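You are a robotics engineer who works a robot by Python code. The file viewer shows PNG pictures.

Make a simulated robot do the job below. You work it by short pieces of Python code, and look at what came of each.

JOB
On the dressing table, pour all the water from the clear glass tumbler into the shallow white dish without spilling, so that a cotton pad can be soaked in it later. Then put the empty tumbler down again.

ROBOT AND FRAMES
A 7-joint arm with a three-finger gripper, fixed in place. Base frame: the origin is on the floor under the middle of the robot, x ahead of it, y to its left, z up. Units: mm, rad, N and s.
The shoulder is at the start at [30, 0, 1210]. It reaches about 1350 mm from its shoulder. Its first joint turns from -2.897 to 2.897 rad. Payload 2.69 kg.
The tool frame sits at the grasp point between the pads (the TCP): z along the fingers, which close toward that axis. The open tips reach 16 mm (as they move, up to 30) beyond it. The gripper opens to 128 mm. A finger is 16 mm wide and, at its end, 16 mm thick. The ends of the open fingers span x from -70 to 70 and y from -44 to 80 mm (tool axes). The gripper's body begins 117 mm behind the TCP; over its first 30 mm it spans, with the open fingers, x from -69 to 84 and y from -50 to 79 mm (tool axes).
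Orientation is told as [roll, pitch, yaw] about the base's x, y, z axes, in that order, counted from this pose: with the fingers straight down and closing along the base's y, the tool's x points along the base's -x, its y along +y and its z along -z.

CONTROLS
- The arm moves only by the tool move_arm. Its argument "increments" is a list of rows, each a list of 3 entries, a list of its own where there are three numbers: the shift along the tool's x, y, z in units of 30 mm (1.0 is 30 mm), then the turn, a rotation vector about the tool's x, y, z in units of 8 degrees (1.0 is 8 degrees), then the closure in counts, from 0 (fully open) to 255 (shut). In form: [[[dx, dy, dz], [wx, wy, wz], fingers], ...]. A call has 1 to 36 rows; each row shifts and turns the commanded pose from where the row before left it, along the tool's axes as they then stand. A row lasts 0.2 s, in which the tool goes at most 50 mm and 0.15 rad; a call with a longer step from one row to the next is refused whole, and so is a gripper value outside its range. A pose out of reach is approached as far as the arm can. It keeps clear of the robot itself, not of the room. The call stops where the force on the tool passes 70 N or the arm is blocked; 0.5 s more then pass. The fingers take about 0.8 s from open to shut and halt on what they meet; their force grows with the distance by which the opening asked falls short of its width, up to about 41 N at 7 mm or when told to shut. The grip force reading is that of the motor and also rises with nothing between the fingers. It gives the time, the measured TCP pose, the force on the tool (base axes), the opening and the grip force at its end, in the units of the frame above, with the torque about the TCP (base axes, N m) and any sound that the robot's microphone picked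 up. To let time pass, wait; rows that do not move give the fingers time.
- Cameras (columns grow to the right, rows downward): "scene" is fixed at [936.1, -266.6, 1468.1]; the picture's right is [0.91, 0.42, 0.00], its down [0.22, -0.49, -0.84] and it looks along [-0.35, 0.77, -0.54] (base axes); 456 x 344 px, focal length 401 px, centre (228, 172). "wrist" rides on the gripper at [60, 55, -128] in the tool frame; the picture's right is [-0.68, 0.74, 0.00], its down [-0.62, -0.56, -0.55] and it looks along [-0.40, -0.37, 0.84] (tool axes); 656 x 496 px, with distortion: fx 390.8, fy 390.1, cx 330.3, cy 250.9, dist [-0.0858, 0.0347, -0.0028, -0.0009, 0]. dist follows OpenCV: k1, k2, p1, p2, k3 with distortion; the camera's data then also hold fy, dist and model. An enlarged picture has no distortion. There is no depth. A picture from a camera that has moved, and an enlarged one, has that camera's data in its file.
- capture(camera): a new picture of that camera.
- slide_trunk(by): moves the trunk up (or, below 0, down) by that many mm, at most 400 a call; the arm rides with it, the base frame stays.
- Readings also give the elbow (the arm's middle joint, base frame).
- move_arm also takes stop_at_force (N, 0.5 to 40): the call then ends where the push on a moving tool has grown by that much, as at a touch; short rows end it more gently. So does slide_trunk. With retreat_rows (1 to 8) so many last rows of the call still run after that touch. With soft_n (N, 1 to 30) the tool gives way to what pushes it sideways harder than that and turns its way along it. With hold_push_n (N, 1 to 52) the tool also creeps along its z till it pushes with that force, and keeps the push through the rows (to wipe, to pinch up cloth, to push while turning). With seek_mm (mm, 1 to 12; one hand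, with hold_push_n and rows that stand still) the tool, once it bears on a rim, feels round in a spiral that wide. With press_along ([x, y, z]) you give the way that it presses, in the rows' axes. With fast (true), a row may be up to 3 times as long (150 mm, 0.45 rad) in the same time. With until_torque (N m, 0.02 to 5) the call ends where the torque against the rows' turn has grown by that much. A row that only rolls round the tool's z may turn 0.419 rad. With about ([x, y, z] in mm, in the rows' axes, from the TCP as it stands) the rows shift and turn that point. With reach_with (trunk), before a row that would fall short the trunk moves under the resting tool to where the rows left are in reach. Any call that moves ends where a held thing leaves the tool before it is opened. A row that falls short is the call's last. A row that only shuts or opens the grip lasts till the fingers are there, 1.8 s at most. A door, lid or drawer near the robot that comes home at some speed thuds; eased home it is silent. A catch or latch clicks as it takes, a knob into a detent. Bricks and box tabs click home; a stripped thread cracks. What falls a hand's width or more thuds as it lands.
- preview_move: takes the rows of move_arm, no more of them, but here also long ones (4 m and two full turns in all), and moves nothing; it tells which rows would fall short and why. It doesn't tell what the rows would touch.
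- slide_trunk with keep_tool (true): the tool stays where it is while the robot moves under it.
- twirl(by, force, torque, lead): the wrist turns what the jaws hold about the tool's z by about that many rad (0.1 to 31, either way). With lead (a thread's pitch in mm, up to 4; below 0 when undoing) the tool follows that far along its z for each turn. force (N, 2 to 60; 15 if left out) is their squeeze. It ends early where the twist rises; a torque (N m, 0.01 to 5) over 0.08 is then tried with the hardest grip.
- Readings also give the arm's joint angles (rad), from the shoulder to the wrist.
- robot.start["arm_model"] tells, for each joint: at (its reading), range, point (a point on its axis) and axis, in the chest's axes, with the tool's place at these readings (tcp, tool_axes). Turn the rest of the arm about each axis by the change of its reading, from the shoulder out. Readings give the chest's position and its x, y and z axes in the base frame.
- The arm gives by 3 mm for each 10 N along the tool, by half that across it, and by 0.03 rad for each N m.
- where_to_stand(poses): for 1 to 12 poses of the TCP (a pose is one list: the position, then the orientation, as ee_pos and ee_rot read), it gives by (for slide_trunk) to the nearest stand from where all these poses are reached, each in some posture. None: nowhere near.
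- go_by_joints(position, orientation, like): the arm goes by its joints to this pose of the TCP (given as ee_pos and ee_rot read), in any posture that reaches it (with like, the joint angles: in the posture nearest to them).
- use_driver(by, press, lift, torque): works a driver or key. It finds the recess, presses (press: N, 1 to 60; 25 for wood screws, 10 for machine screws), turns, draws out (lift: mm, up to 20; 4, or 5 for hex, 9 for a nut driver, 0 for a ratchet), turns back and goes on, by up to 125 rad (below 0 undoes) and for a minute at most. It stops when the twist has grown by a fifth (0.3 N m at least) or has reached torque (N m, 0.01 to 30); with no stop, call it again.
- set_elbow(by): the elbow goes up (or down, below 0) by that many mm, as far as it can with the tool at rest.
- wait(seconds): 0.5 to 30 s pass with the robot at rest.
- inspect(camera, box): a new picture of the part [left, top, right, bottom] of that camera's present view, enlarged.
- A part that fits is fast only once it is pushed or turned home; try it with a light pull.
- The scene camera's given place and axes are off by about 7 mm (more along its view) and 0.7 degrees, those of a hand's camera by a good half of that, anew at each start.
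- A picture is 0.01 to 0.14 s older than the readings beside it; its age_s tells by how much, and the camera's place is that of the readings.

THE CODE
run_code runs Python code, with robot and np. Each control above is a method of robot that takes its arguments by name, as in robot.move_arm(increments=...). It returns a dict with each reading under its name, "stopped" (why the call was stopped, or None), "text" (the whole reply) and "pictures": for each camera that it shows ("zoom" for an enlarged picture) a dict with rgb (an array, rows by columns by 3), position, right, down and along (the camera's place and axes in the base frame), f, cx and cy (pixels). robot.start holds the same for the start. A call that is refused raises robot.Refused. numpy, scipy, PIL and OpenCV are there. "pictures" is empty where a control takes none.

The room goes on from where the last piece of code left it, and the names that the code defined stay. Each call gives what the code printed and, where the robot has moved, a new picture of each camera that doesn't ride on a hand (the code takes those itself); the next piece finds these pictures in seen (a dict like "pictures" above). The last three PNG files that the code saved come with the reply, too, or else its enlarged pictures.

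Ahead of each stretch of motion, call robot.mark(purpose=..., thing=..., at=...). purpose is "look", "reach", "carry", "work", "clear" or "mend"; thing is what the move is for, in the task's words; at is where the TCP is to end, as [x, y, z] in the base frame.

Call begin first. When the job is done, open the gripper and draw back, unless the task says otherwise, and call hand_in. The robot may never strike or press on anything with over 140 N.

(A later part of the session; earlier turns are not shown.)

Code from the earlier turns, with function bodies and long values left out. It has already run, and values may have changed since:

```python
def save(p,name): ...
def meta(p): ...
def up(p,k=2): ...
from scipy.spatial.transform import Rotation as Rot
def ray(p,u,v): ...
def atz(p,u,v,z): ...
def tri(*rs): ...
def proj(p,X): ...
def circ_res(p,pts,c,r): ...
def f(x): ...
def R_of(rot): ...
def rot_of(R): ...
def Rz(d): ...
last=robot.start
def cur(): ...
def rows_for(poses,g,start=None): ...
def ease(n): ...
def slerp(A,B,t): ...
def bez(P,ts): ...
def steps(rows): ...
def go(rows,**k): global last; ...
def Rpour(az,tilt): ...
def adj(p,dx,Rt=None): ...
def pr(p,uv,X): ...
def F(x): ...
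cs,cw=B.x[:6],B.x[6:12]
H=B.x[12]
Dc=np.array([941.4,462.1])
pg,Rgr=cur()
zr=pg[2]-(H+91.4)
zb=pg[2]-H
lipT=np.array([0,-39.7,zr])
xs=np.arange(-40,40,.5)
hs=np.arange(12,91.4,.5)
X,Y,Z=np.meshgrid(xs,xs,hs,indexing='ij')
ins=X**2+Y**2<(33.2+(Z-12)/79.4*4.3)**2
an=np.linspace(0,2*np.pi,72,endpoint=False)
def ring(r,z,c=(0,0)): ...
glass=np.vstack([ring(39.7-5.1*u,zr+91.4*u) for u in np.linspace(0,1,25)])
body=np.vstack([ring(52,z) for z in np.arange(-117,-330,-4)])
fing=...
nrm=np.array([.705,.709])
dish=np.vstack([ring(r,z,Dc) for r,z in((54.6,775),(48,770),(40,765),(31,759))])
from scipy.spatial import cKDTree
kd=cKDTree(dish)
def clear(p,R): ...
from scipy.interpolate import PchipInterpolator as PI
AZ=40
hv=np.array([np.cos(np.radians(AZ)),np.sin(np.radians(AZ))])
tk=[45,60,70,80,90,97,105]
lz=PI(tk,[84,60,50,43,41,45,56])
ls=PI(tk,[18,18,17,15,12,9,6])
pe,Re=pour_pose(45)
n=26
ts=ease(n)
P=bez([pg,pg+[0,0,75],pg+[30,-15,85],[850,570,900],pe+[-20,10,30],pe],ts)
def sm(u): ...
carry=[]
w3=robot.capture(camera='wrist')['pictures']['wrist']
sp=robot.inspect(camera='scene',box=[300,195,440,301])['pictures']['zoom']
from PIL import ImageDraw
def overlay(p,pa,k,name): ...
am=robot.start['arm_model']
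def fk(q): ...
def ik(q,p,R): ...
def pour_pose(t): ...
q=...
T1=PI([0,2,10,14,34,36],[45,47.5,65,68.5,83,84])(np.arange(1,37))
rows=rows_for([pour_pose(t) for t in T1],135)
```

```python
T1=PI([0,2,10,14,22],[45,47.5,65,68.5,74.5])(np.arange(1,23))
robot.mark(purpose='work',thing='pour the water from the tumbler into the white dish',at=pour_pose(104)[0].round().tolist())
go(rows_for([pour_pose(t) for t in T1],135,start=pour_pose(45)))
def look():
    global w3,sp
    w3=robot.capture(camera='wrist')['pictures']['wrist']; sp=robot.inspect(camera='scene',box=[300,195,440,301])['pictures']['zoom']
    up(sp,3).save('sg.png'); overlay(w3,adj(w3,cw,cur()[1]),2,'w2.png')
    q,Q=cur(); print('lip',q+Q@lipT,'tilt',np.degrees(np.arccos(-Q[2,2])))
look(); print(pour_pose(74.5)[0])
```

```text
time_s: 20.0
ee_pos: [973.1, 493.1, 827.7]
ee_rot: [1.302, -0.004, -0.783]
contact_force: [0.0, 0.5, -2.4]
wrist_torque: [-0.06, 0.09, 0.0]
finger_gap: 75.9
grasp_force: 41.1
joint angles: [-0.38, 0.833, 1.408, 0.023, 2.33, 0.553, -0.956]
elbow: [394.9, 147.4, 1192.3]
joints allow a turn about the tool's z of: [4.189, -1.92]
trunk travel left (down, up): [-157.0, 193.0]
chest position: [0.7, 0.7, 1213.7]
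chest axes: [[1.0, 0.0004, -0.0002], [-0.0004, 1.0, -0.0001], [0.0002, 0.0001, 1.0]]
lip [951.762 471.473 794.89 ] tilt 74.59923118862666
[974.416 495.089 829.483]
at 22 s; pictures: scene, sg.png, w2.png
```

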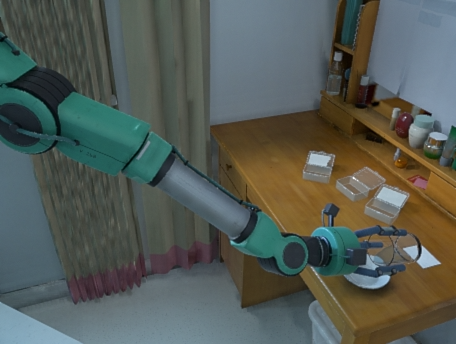

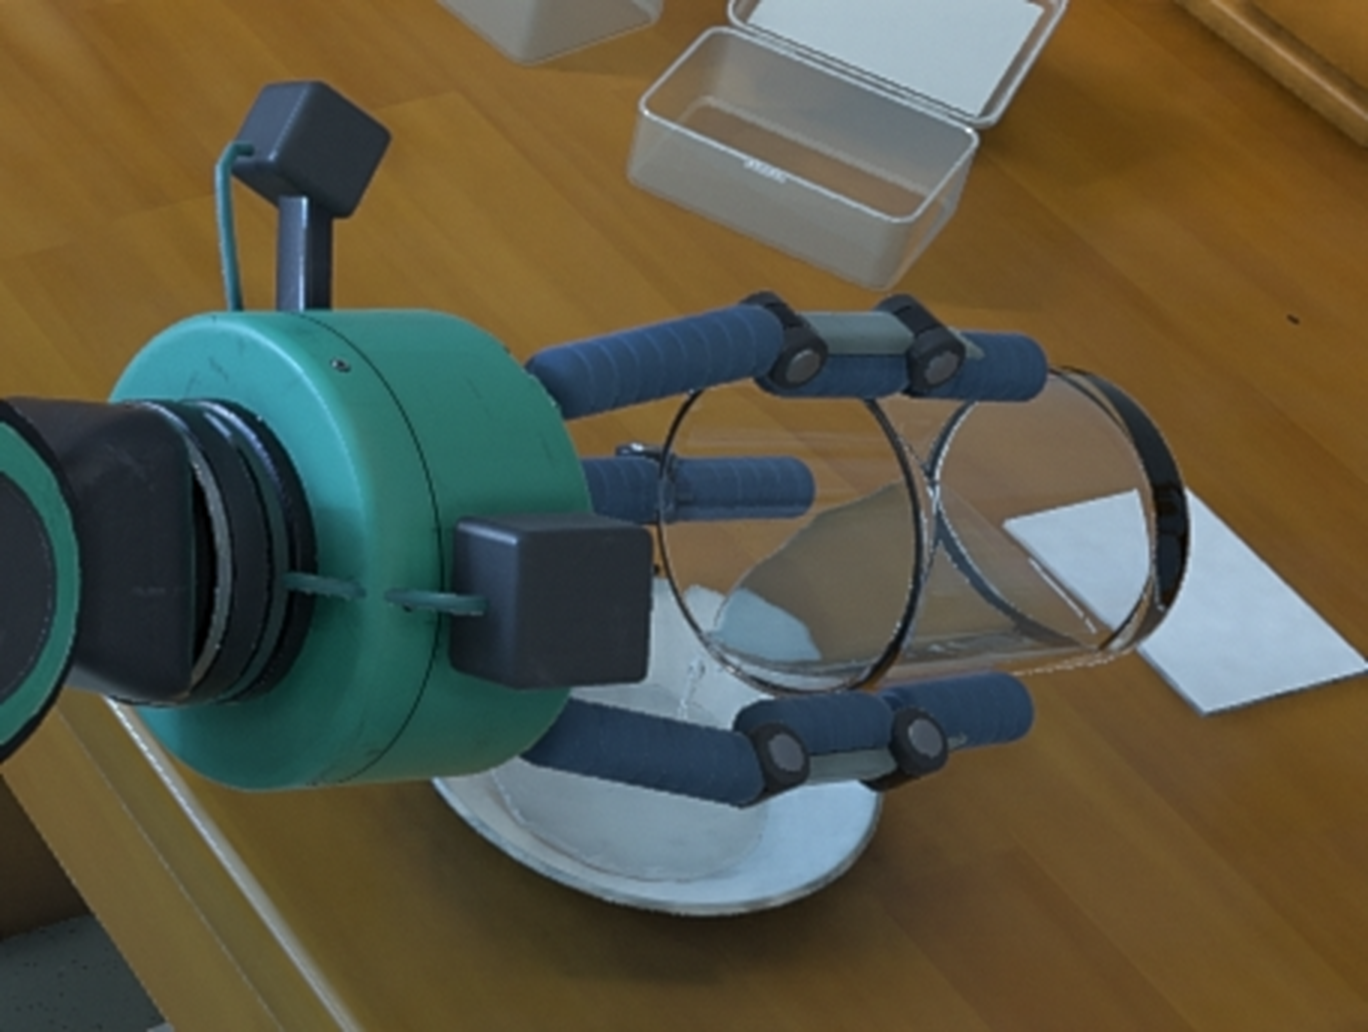

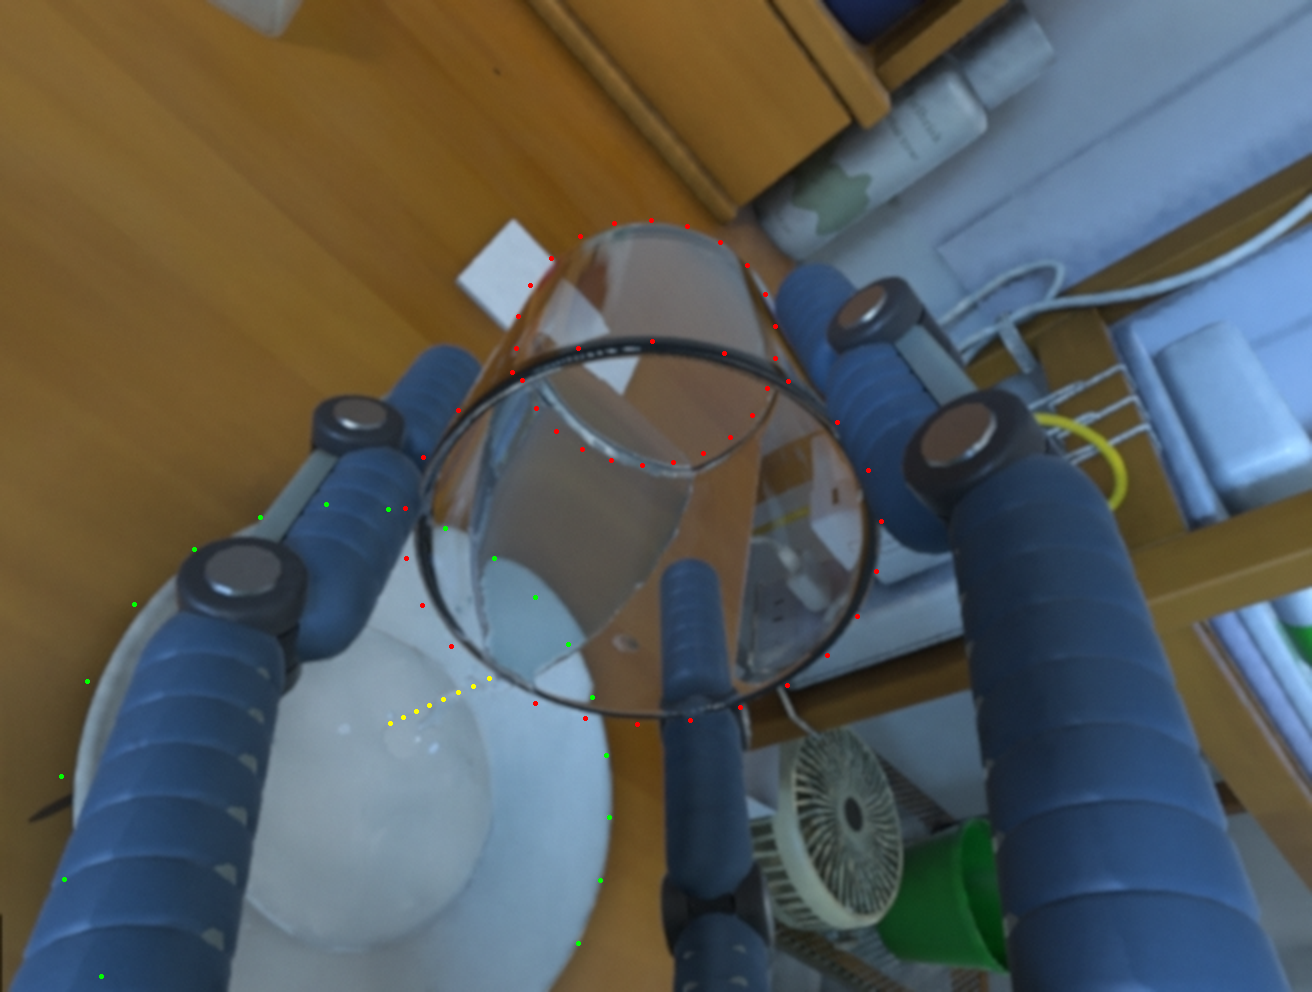

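```python
T2=PI([0,12,19,30,32],[74.5,84,91,103,104])(np.arange(1,33))
rows=rows_for([pour_pose(t) for t in list(T2)+[104]*4],135)
pv=robot.preview_move(increments=rows)['text']; print(pv,steps(rows))
if pv.startswith('every'):
    go(rows); look(); print(pour_pose(104)[0])
```

```text
every row is in reach (np.float64(2.494259824469538), np.float64(1.2418763333425609))
time_s: 34.6
ee_pos: [953.7, 475.6, 848.1]
ee_rot: [1.815, 0.001, -0.77]
contact_force: [0.5, 0.2, -2.8]
mean force: [-0.12, -0.29, -2.59]
wrist_torque: [-0.11, 0.07, 0.02]
finger_gap: 75.9
grasp_force: 40.4
joint angles: [-0.365, 1.066, 1.293, 0.023, 2.672, 1.127, -1.244]
elbow: [406.7, 142.8, 1117.4]
joints allow a turn about the tool's z of: [4.363, -1.745]
trunk travel left (down, up): [-161.0, 189.0]
chest position: [0.7, 0.7, 1213.7]
chest axes: [[1.0, 0.0004, -0.0003], [-0.0004, 1.0, -0.0002], [0.0003, 0.0002, 1.0]]
lip [946.452 468.188 804.603] tilt 103.99183267785756
[953.009 474.121 848.209]
at 35 s; pictures: scene, sg.png, w2.png
```

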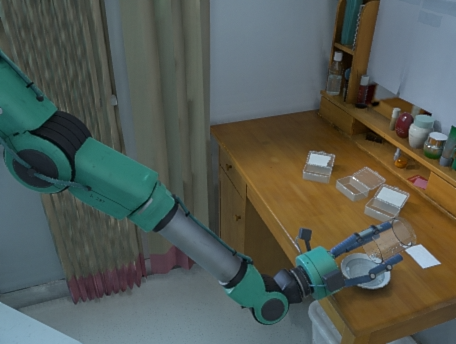

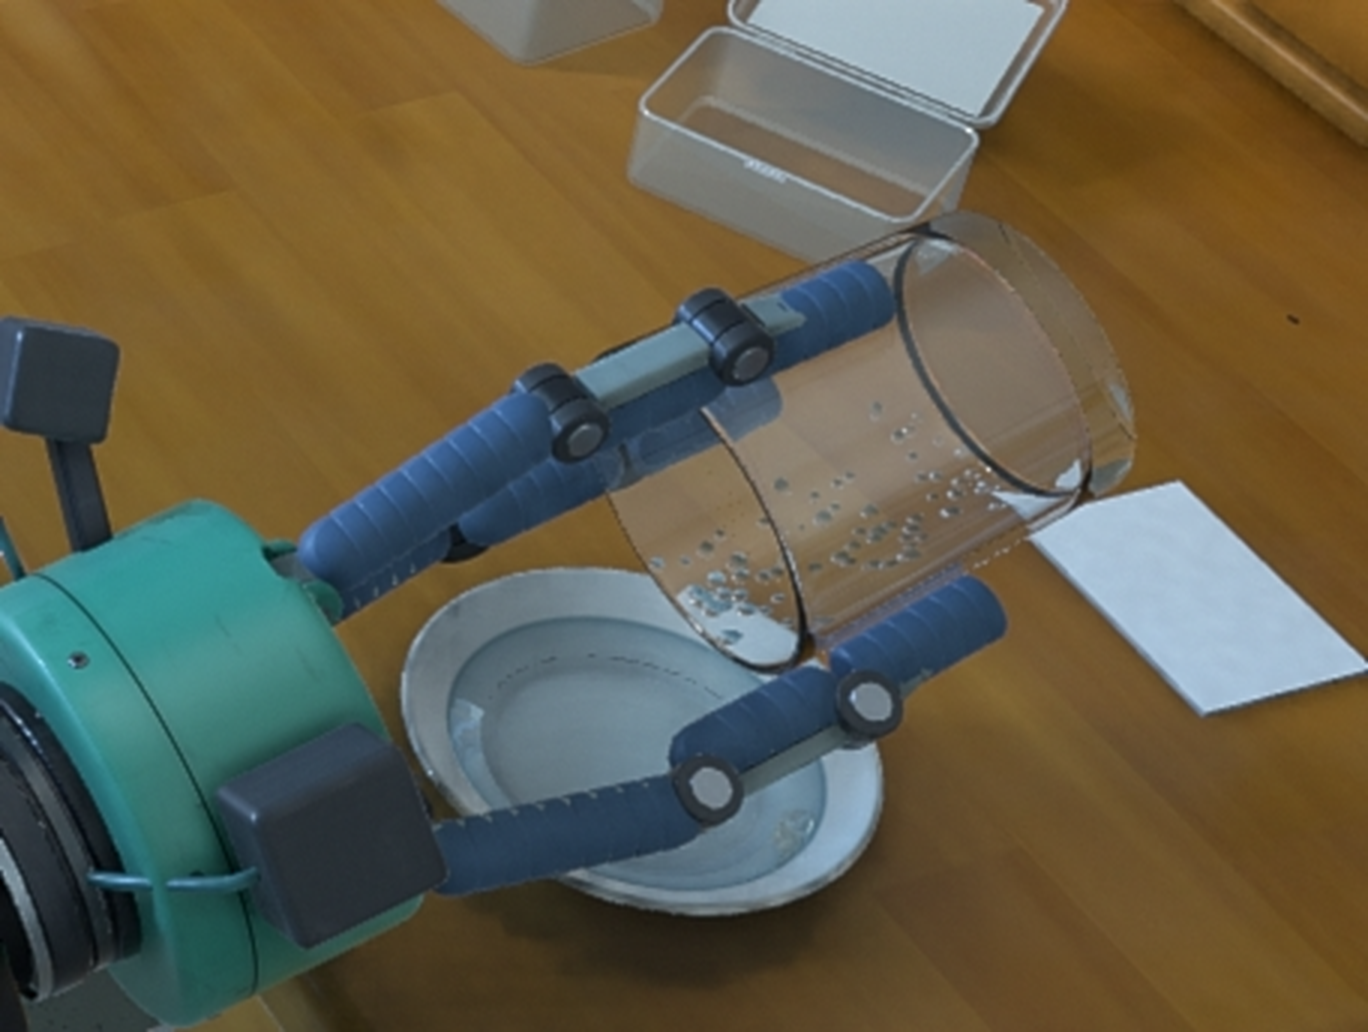

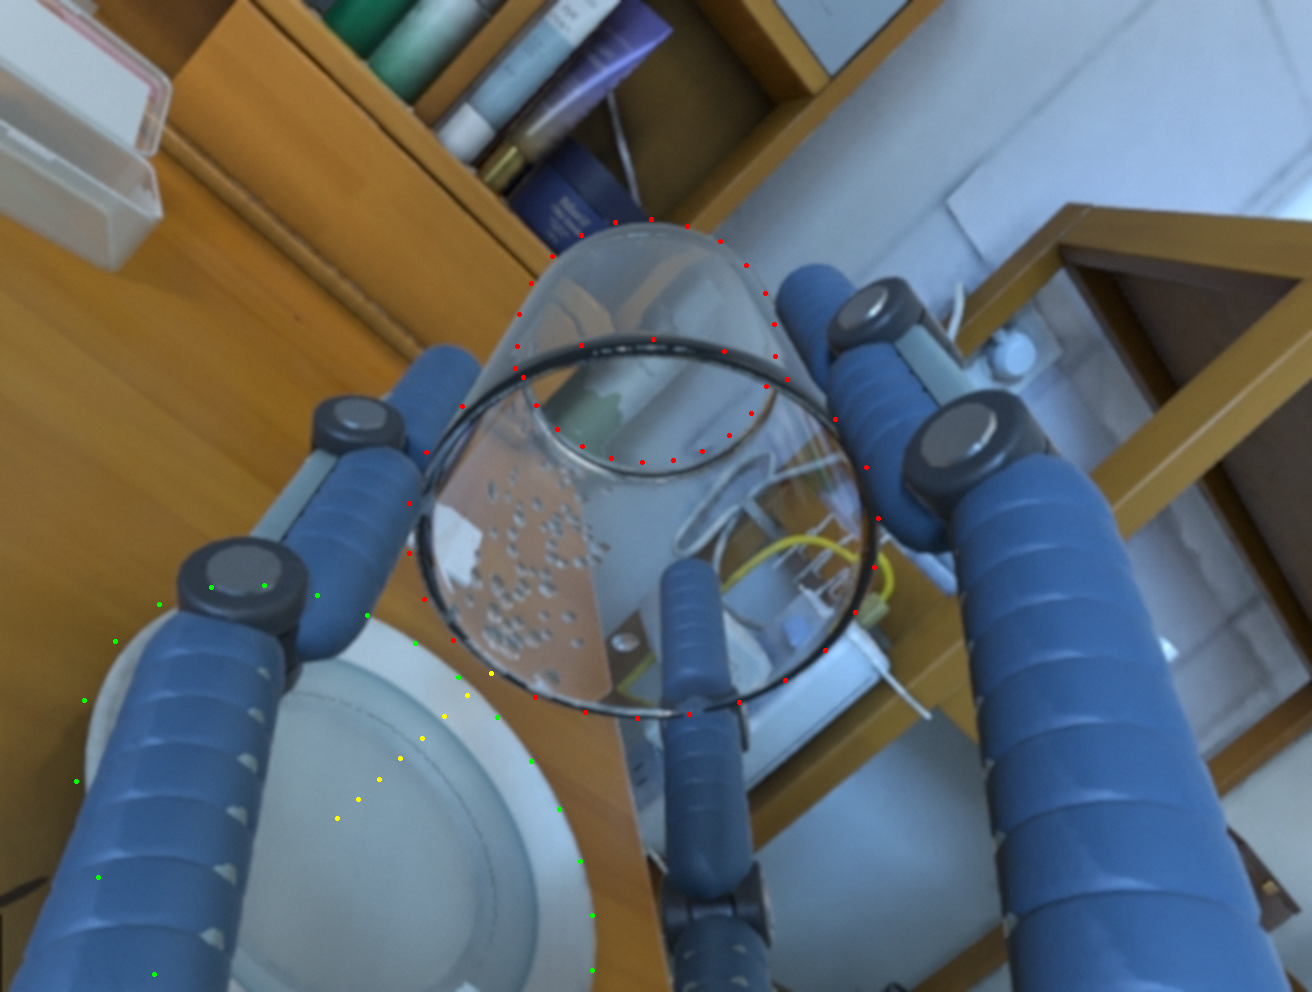

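```python
p,R=cur(); Pd=np.array([620,731,821.3]); n=34
u=np.arange(1,n+1)/n
tilt=104*(1-sm(u/.68)); az=46+(70-46)*sm((u-.1)/.75)
sxy=sm((u-.2)/.68)
zz=PI([0,.04,.28,.5,.72,.96,1],[p[2],p[2]+3,888,895,882,831,828])(u)
back=[(np.r_[p[:2]+(Pd[:2]-p[:2])*a,z],Rpour(b,t)) for a,z,b,t in zip(sxy,zz,az,tilt)]
C=np.array([clear(*b) for b in back]); print(C[:-4].min(0),C[-6:,0])
rows=rows_for(back,135); pv=robot.preview_move(increments=rows)['text']; print(pv,steps(rows))
if pv.startswith('every') and C[:-4].min()>=14:
    robot.mark(purpose='carry',thing='empty tumbler',at=Pd.tolist())
    go(rows)
    w4=robot.capture(camera='wrist')['pictures']['wrist']; up(w4,2).save('w2.png')
    sg2=robot.inspect(camera='scene',box=[215,115,325,198])['pictures']['zoom']; up(sg2,3).save('sg.png')
```

```text
[24. 44. 44. 21. 18. 29.] [32. 24. 17. 12.  9.  7.]
every row is in reach (np.float64(27.257664333253565), np.float64(6.852948160575883))
time_s: 41.9
ee_pos: [619.6, 731.4, 832.3]
ee_rot: [0.003, 0.002, -0.346]
contact_force: [0.4, -0.3, -2.3]
wrist_torque: [-0.03, -0.02, -0.01]
finger_gap: 75.9
grasp_force: 40.3
joint angles: [-0.89, 1.077, 0.136, 1.044, 0.003, 0.885, 1.237]
elbow: [353.3, 403.8, 1401.6]
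joints allow a turn about the tool's z of: [1.745, -4.189]
trunk travel left (down, up): [-161.0, 189.0]
chest position: [0.6, 0.8, 1213.7]
chest axes: [[1.0, 0.0004, -0.0002], [-0.0004, 1.0, -0.0002], [0.0002, 0.0002, 1.0]]
at 42 s; pictures: scene, w2.png, sg.png
```

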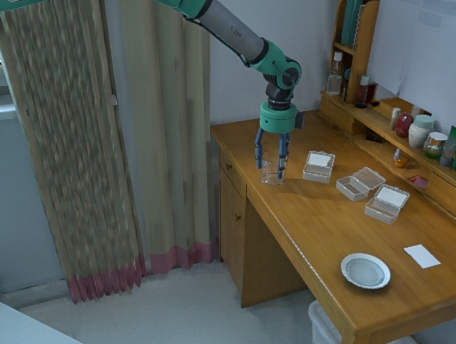

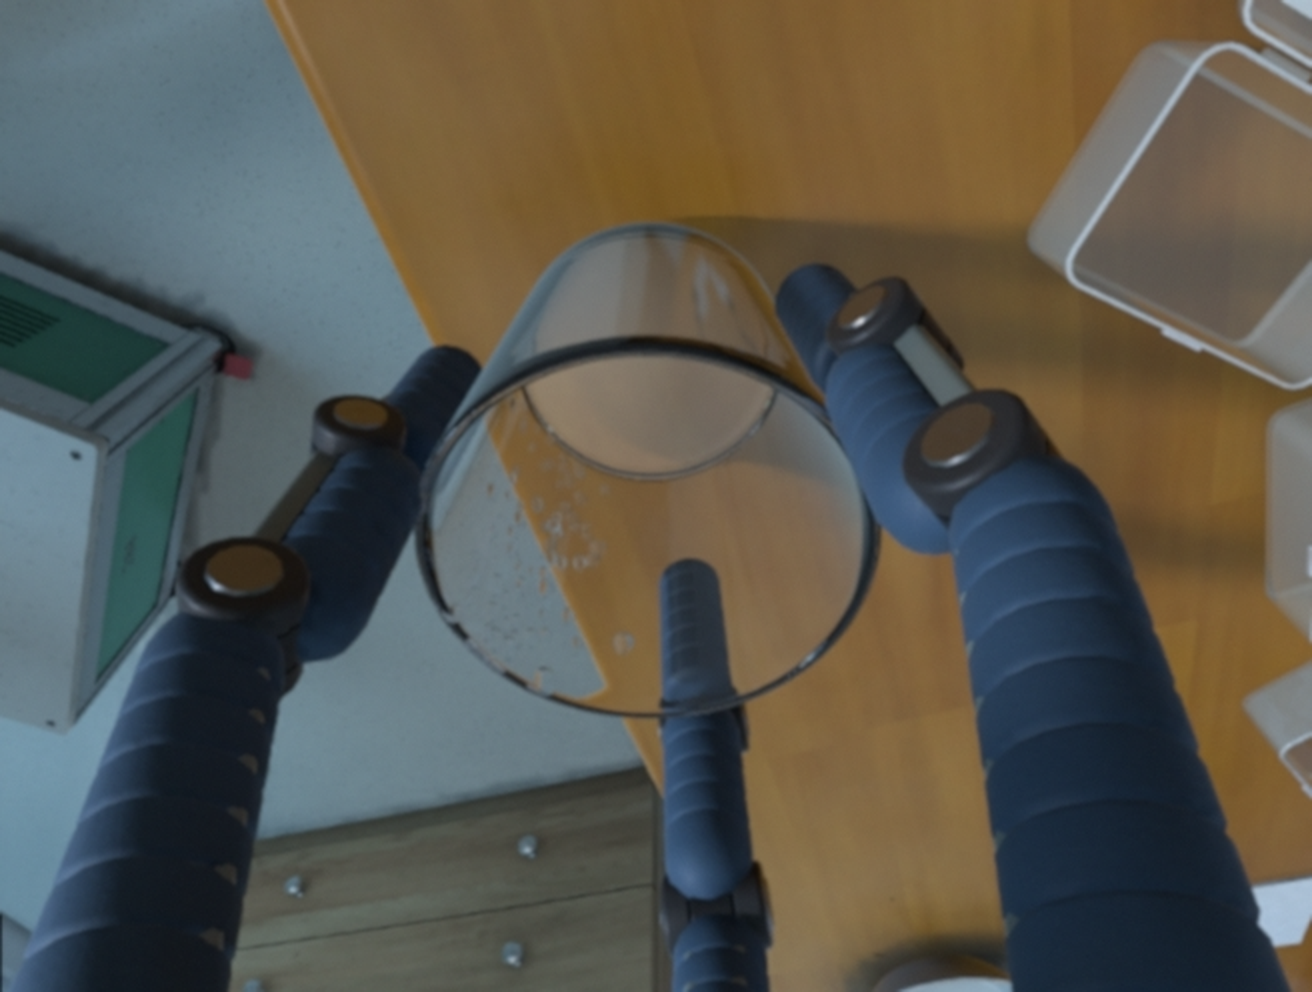

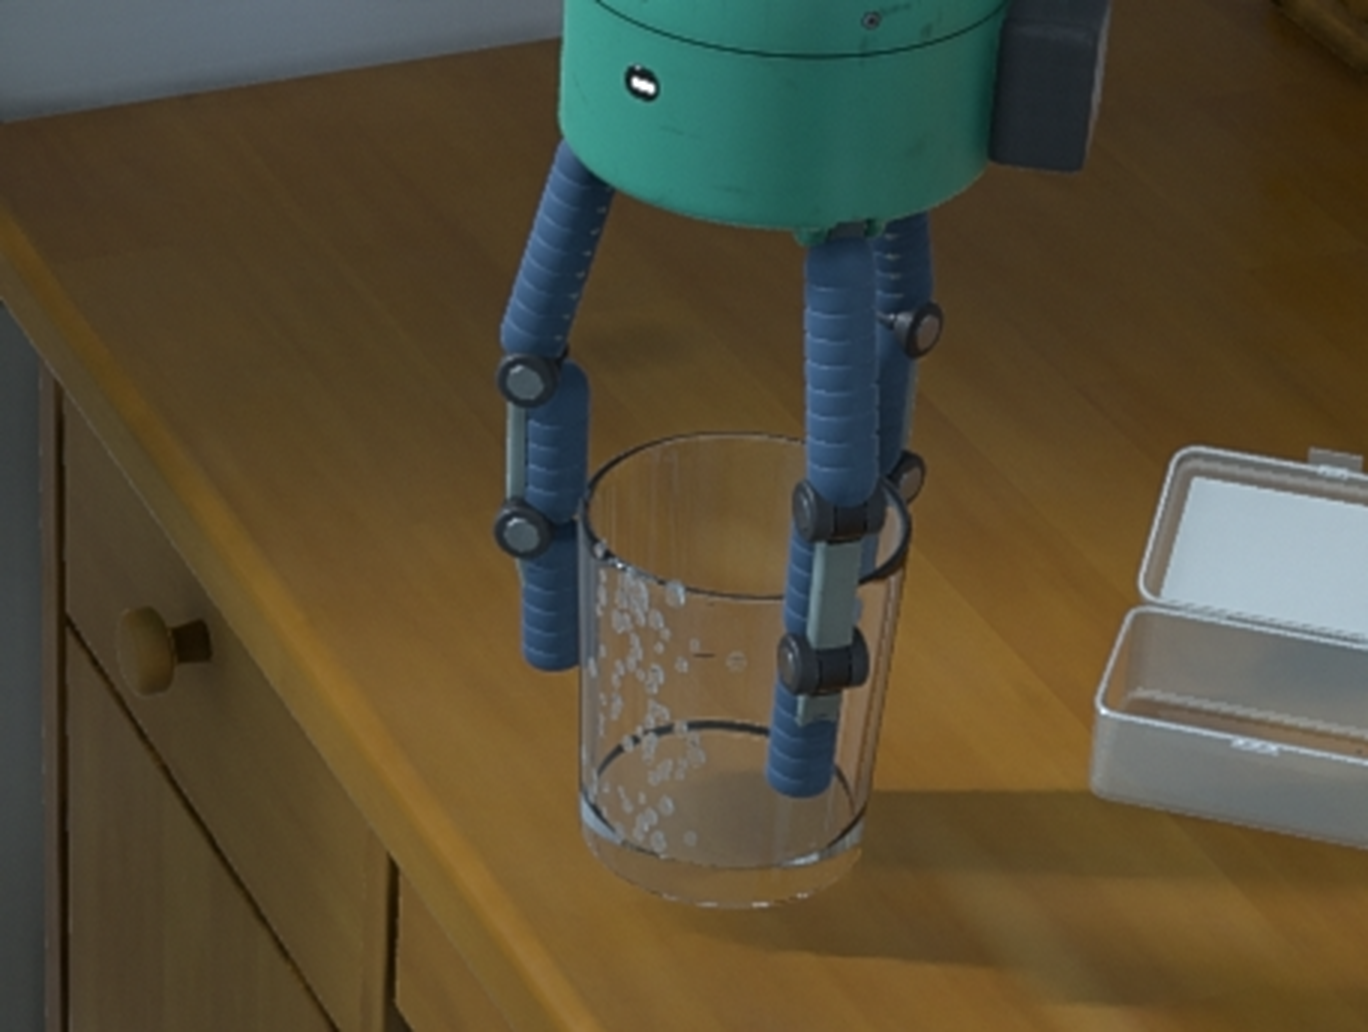

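```python
go([[[0,0,d/30],[0,0,0],135] for d in (3,4,2.5,1.5,1,1,1,1)],stop_at_force=3)
if last['contact_force'][2]>-1 and last['ee_pos'][2]<823:
    p,R=cur(); E=p+[-65,-65,150]
    robot.mark(purpose='clear',thing='empty tumbler',at=E.round().tolist())
    go([[[0,0,0],[0,0,0],c] for c in (95,0)])
    if last['finger_gap']>115:
        P=bez([p,p+[0,0,90],p+[0,0,130],E],ease(9))
        go(rows_for([(q,R) for q in P],0,start=(p,R)))
a=robot.inspect(camera='scene',box=[235,135,315,195])['pictures']['zoom']; up(a,2).save('a.png')
b=robot.inspect(camera='scene',box=[310,225,445,327])['pictures']['zoom']; up(b,3).save('b.png')
```

```text
time_s: 43.6
ee_pos: [619.8, 731.1, 820.6]
ee_rot: [0.0, 0.001, -0.348]
contact_force: [0.4, 0.3, -2.1]
wrist_torque: [-0.01, -0.01, 0.02]
finger_gap: 75.9
grasp_force: 40.3
joint angles: [-0.89, 1.091, 0.14, 1.033, 0.002, 0.88, 1.237]
elbow: [354.8, 404.6, 1394.4]
joints allow a turn about the tool's z of: [1.745, -4.189]
trunk travel left (down, up): [-161.0, 189.0]
chest position: [0.6, 0.8, 1213.7]
chest axes: [[1.0, 0.0004, -0.0002], [-0.0004, 1.0, -0.0002], [0.0002, 0.0002, 1.0]]
stopped in row 6: the force on the tool changed by as much as was asked; the commanded pose now lies on the row's line, as far along as the tool got
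at 44 s; pictures: scene, a.png, b.png
```

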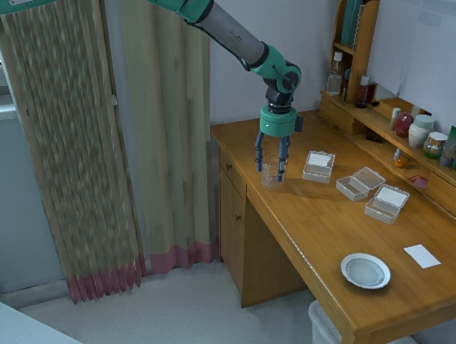

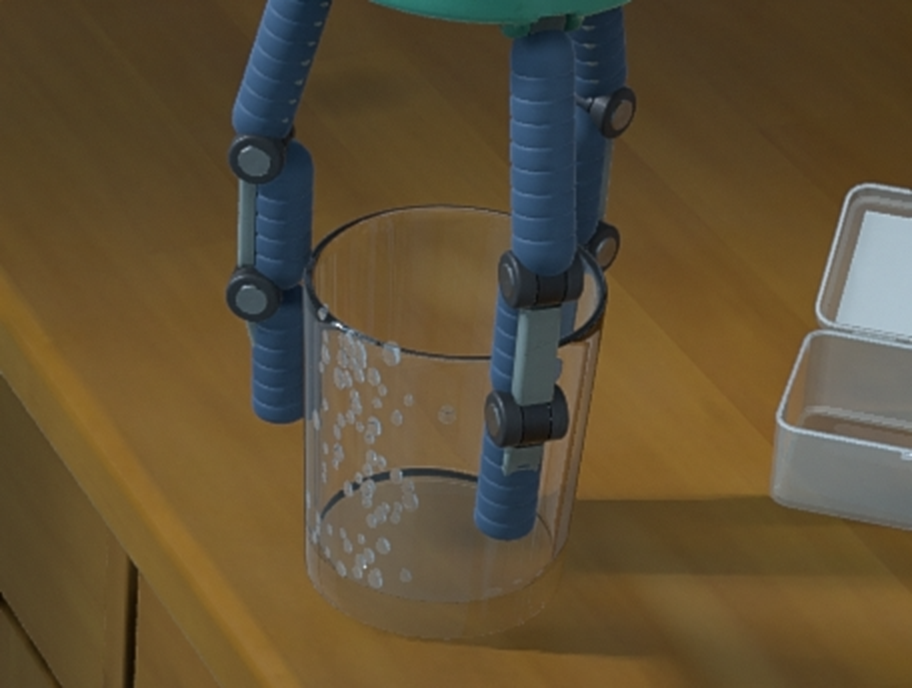

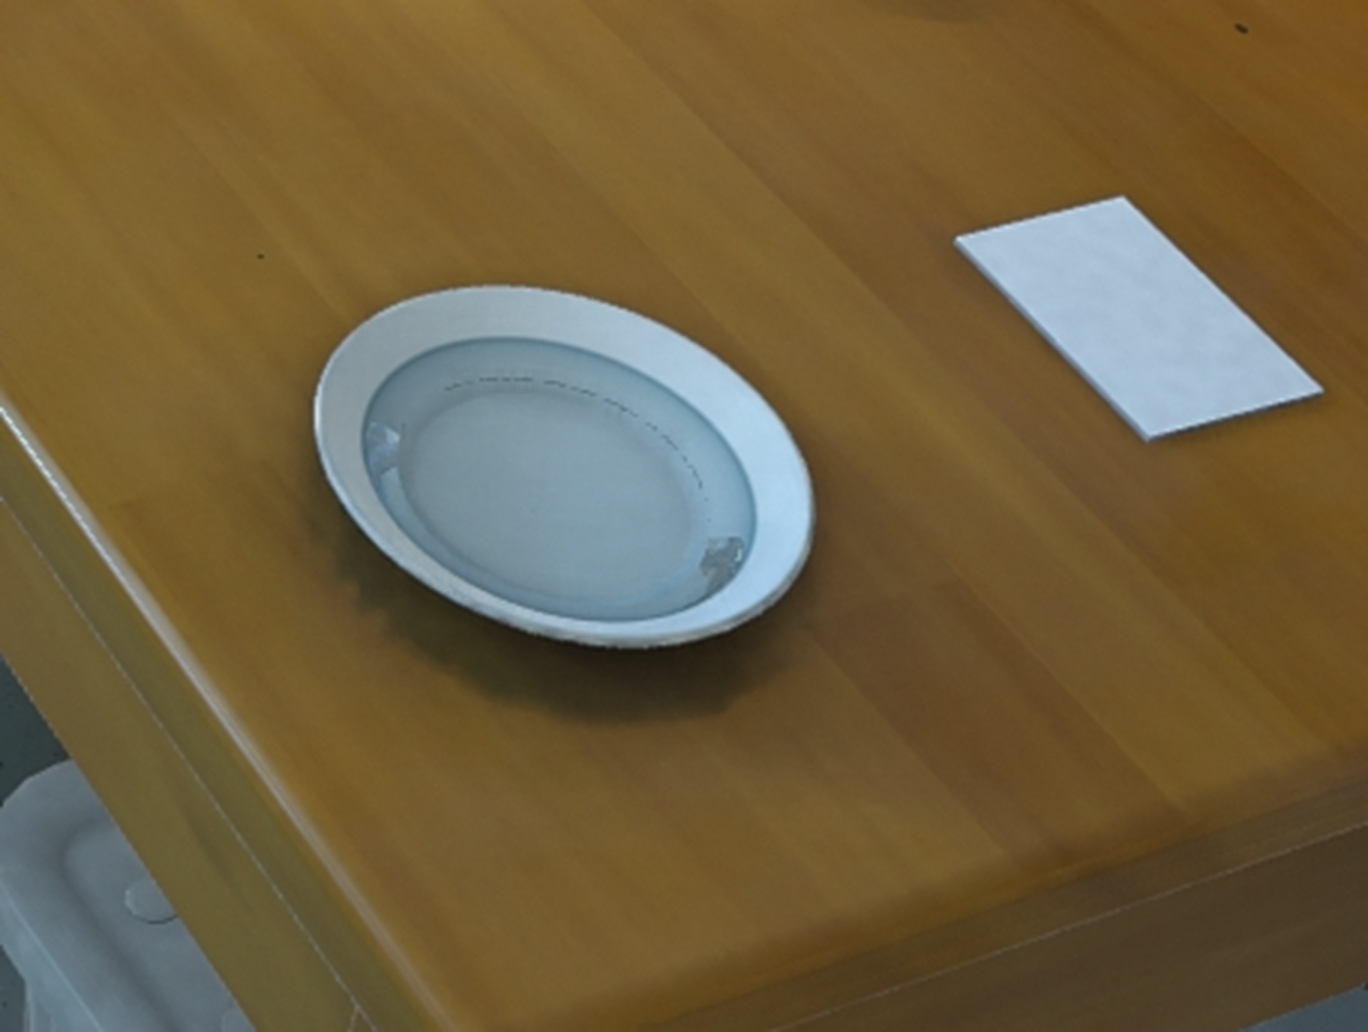

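```python
p,R=cur(); E=p+[-65,-65,150]
robot.mark(purpose='clear',thing='empty tumbler',at=E.round().tolist())
go([[[0,0,.4/30],[0,0,0],100],[[0,0,0],[0,0,0],0]])
if last['finger_gap']>115:
    P=bez([p,p+[0,0,90],p+[0,0,130],E],ease(9))
    go(rows_for([(q,R) for q in P],0,start=(p,R)))
a=robot.inspect(camera='scene',box=[235,135,315,195])['pictures']['zoom']; up(a,2).save('a.png')
b=robot.inspect(camera='scene',box=[230,135,456,305])['pictures']['zoom']; up(b,3).save('b.png')
```

```text
time_s: 44.6
ee_pos: [621.9, 730.0, 819.9]
ee_rot: [0.0, -0.001, -0.348]
contact_force: [0.9, 0.0, 0.1]
wrist_torque: [-0.03, 0.01, 0.02]
finger_gap: 128.1
grasp_force: 0.0
joint angles: [-0.89, 1.093, 0.14, 1.031, 0.0, 0.88, 1.239]
elbow: [357.1, 405.3, 1392.7]
joints allow a turn about the tool's z of: [1.745, -4.189]
trunk travel left (down, up): [-161.0, 189.0]
chest position: [0.5, 0.7, 1213.7]
chest axes: [[1.0, 0.0004, -0.0001], [-0.0004, 1.0, -0.0002], [0.0001, 0.0002, 1.0]]
time_s: 46.8
ee_pos: [556.9, 663.3, 968.3]
ee_rot: [0.002, -0.001, -0.351]
contact_force: [-0.2, -0.6, 0.2]
wrist_torque: [0.0, -0.03, 0.0]
finger_gap: 128.1
grasp_force: 0.1
joint angles: [-0.901, 0.73, 0.202, 1.353, 0.0, 0.855, 1.25]
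elbow: [298.6, 337.7, 1546.3]
joints allow a turn about the tool's z of: [1.745, -4.189]
trunk travel left (down, up): [-161.0, 189.0]
chest position: [0.5, 0.7, 1213.7]
chest axes: [[1.0, 0.0004, -0.0001], [-0.0004, 1.0, -0.0002], [0.0001, 0.0002, 1.0]]
at 47 s; pictures: scene, a.png, b.png
```

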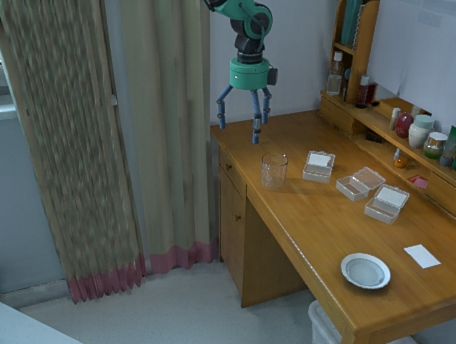

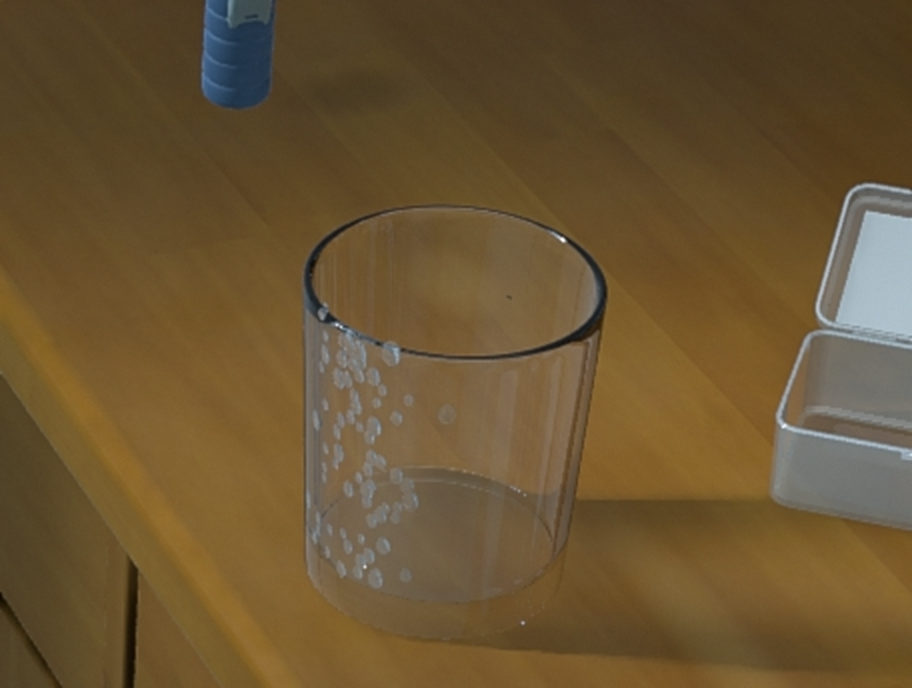

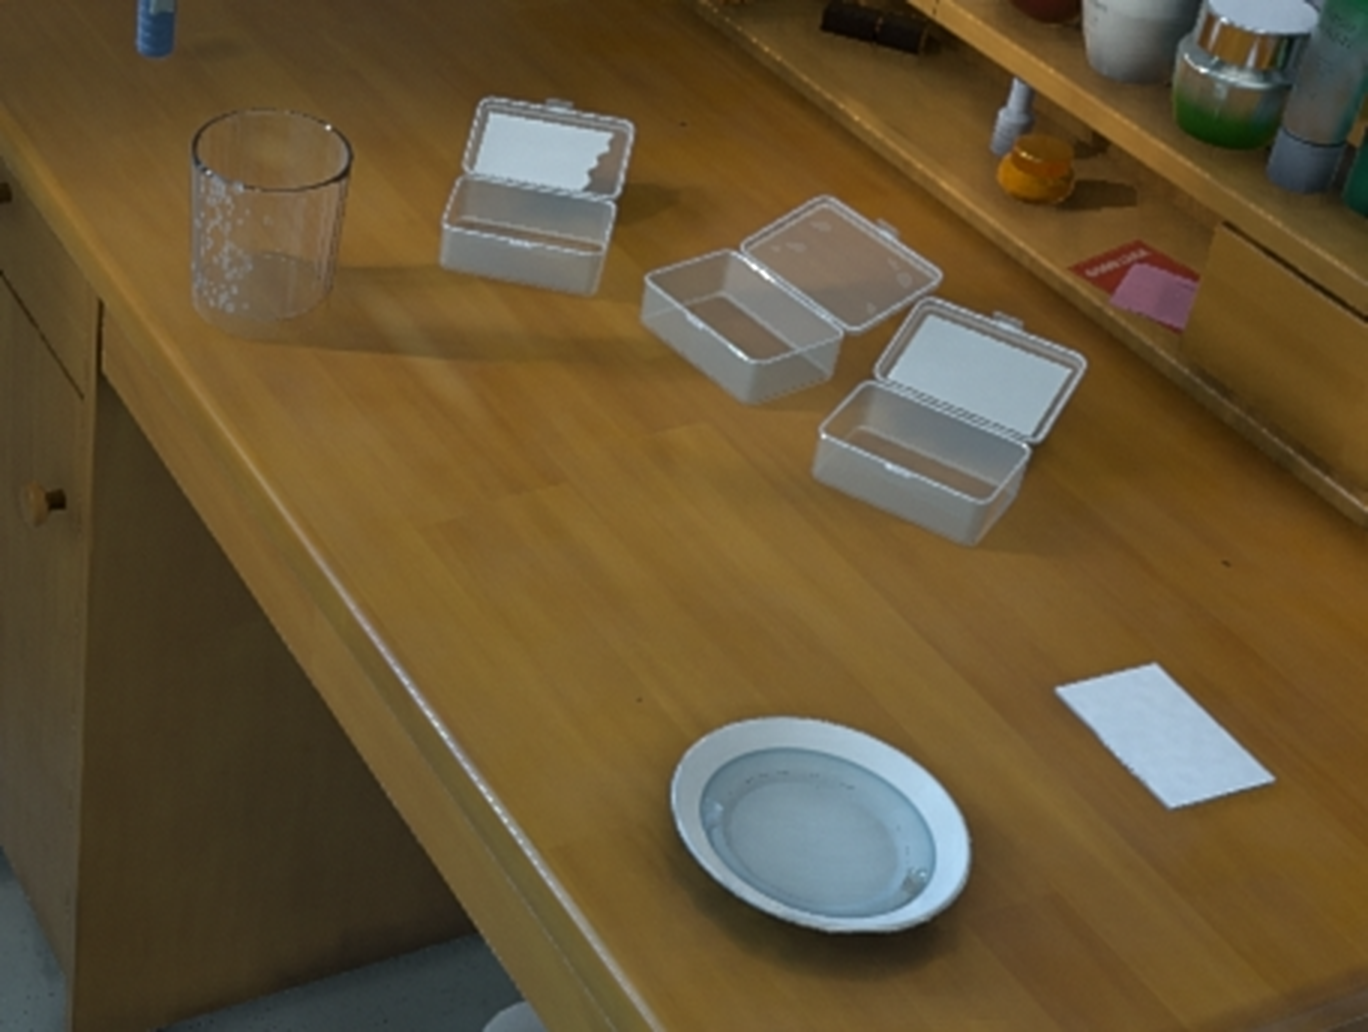

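Request:
hand_in()

```text
Handed in.
```

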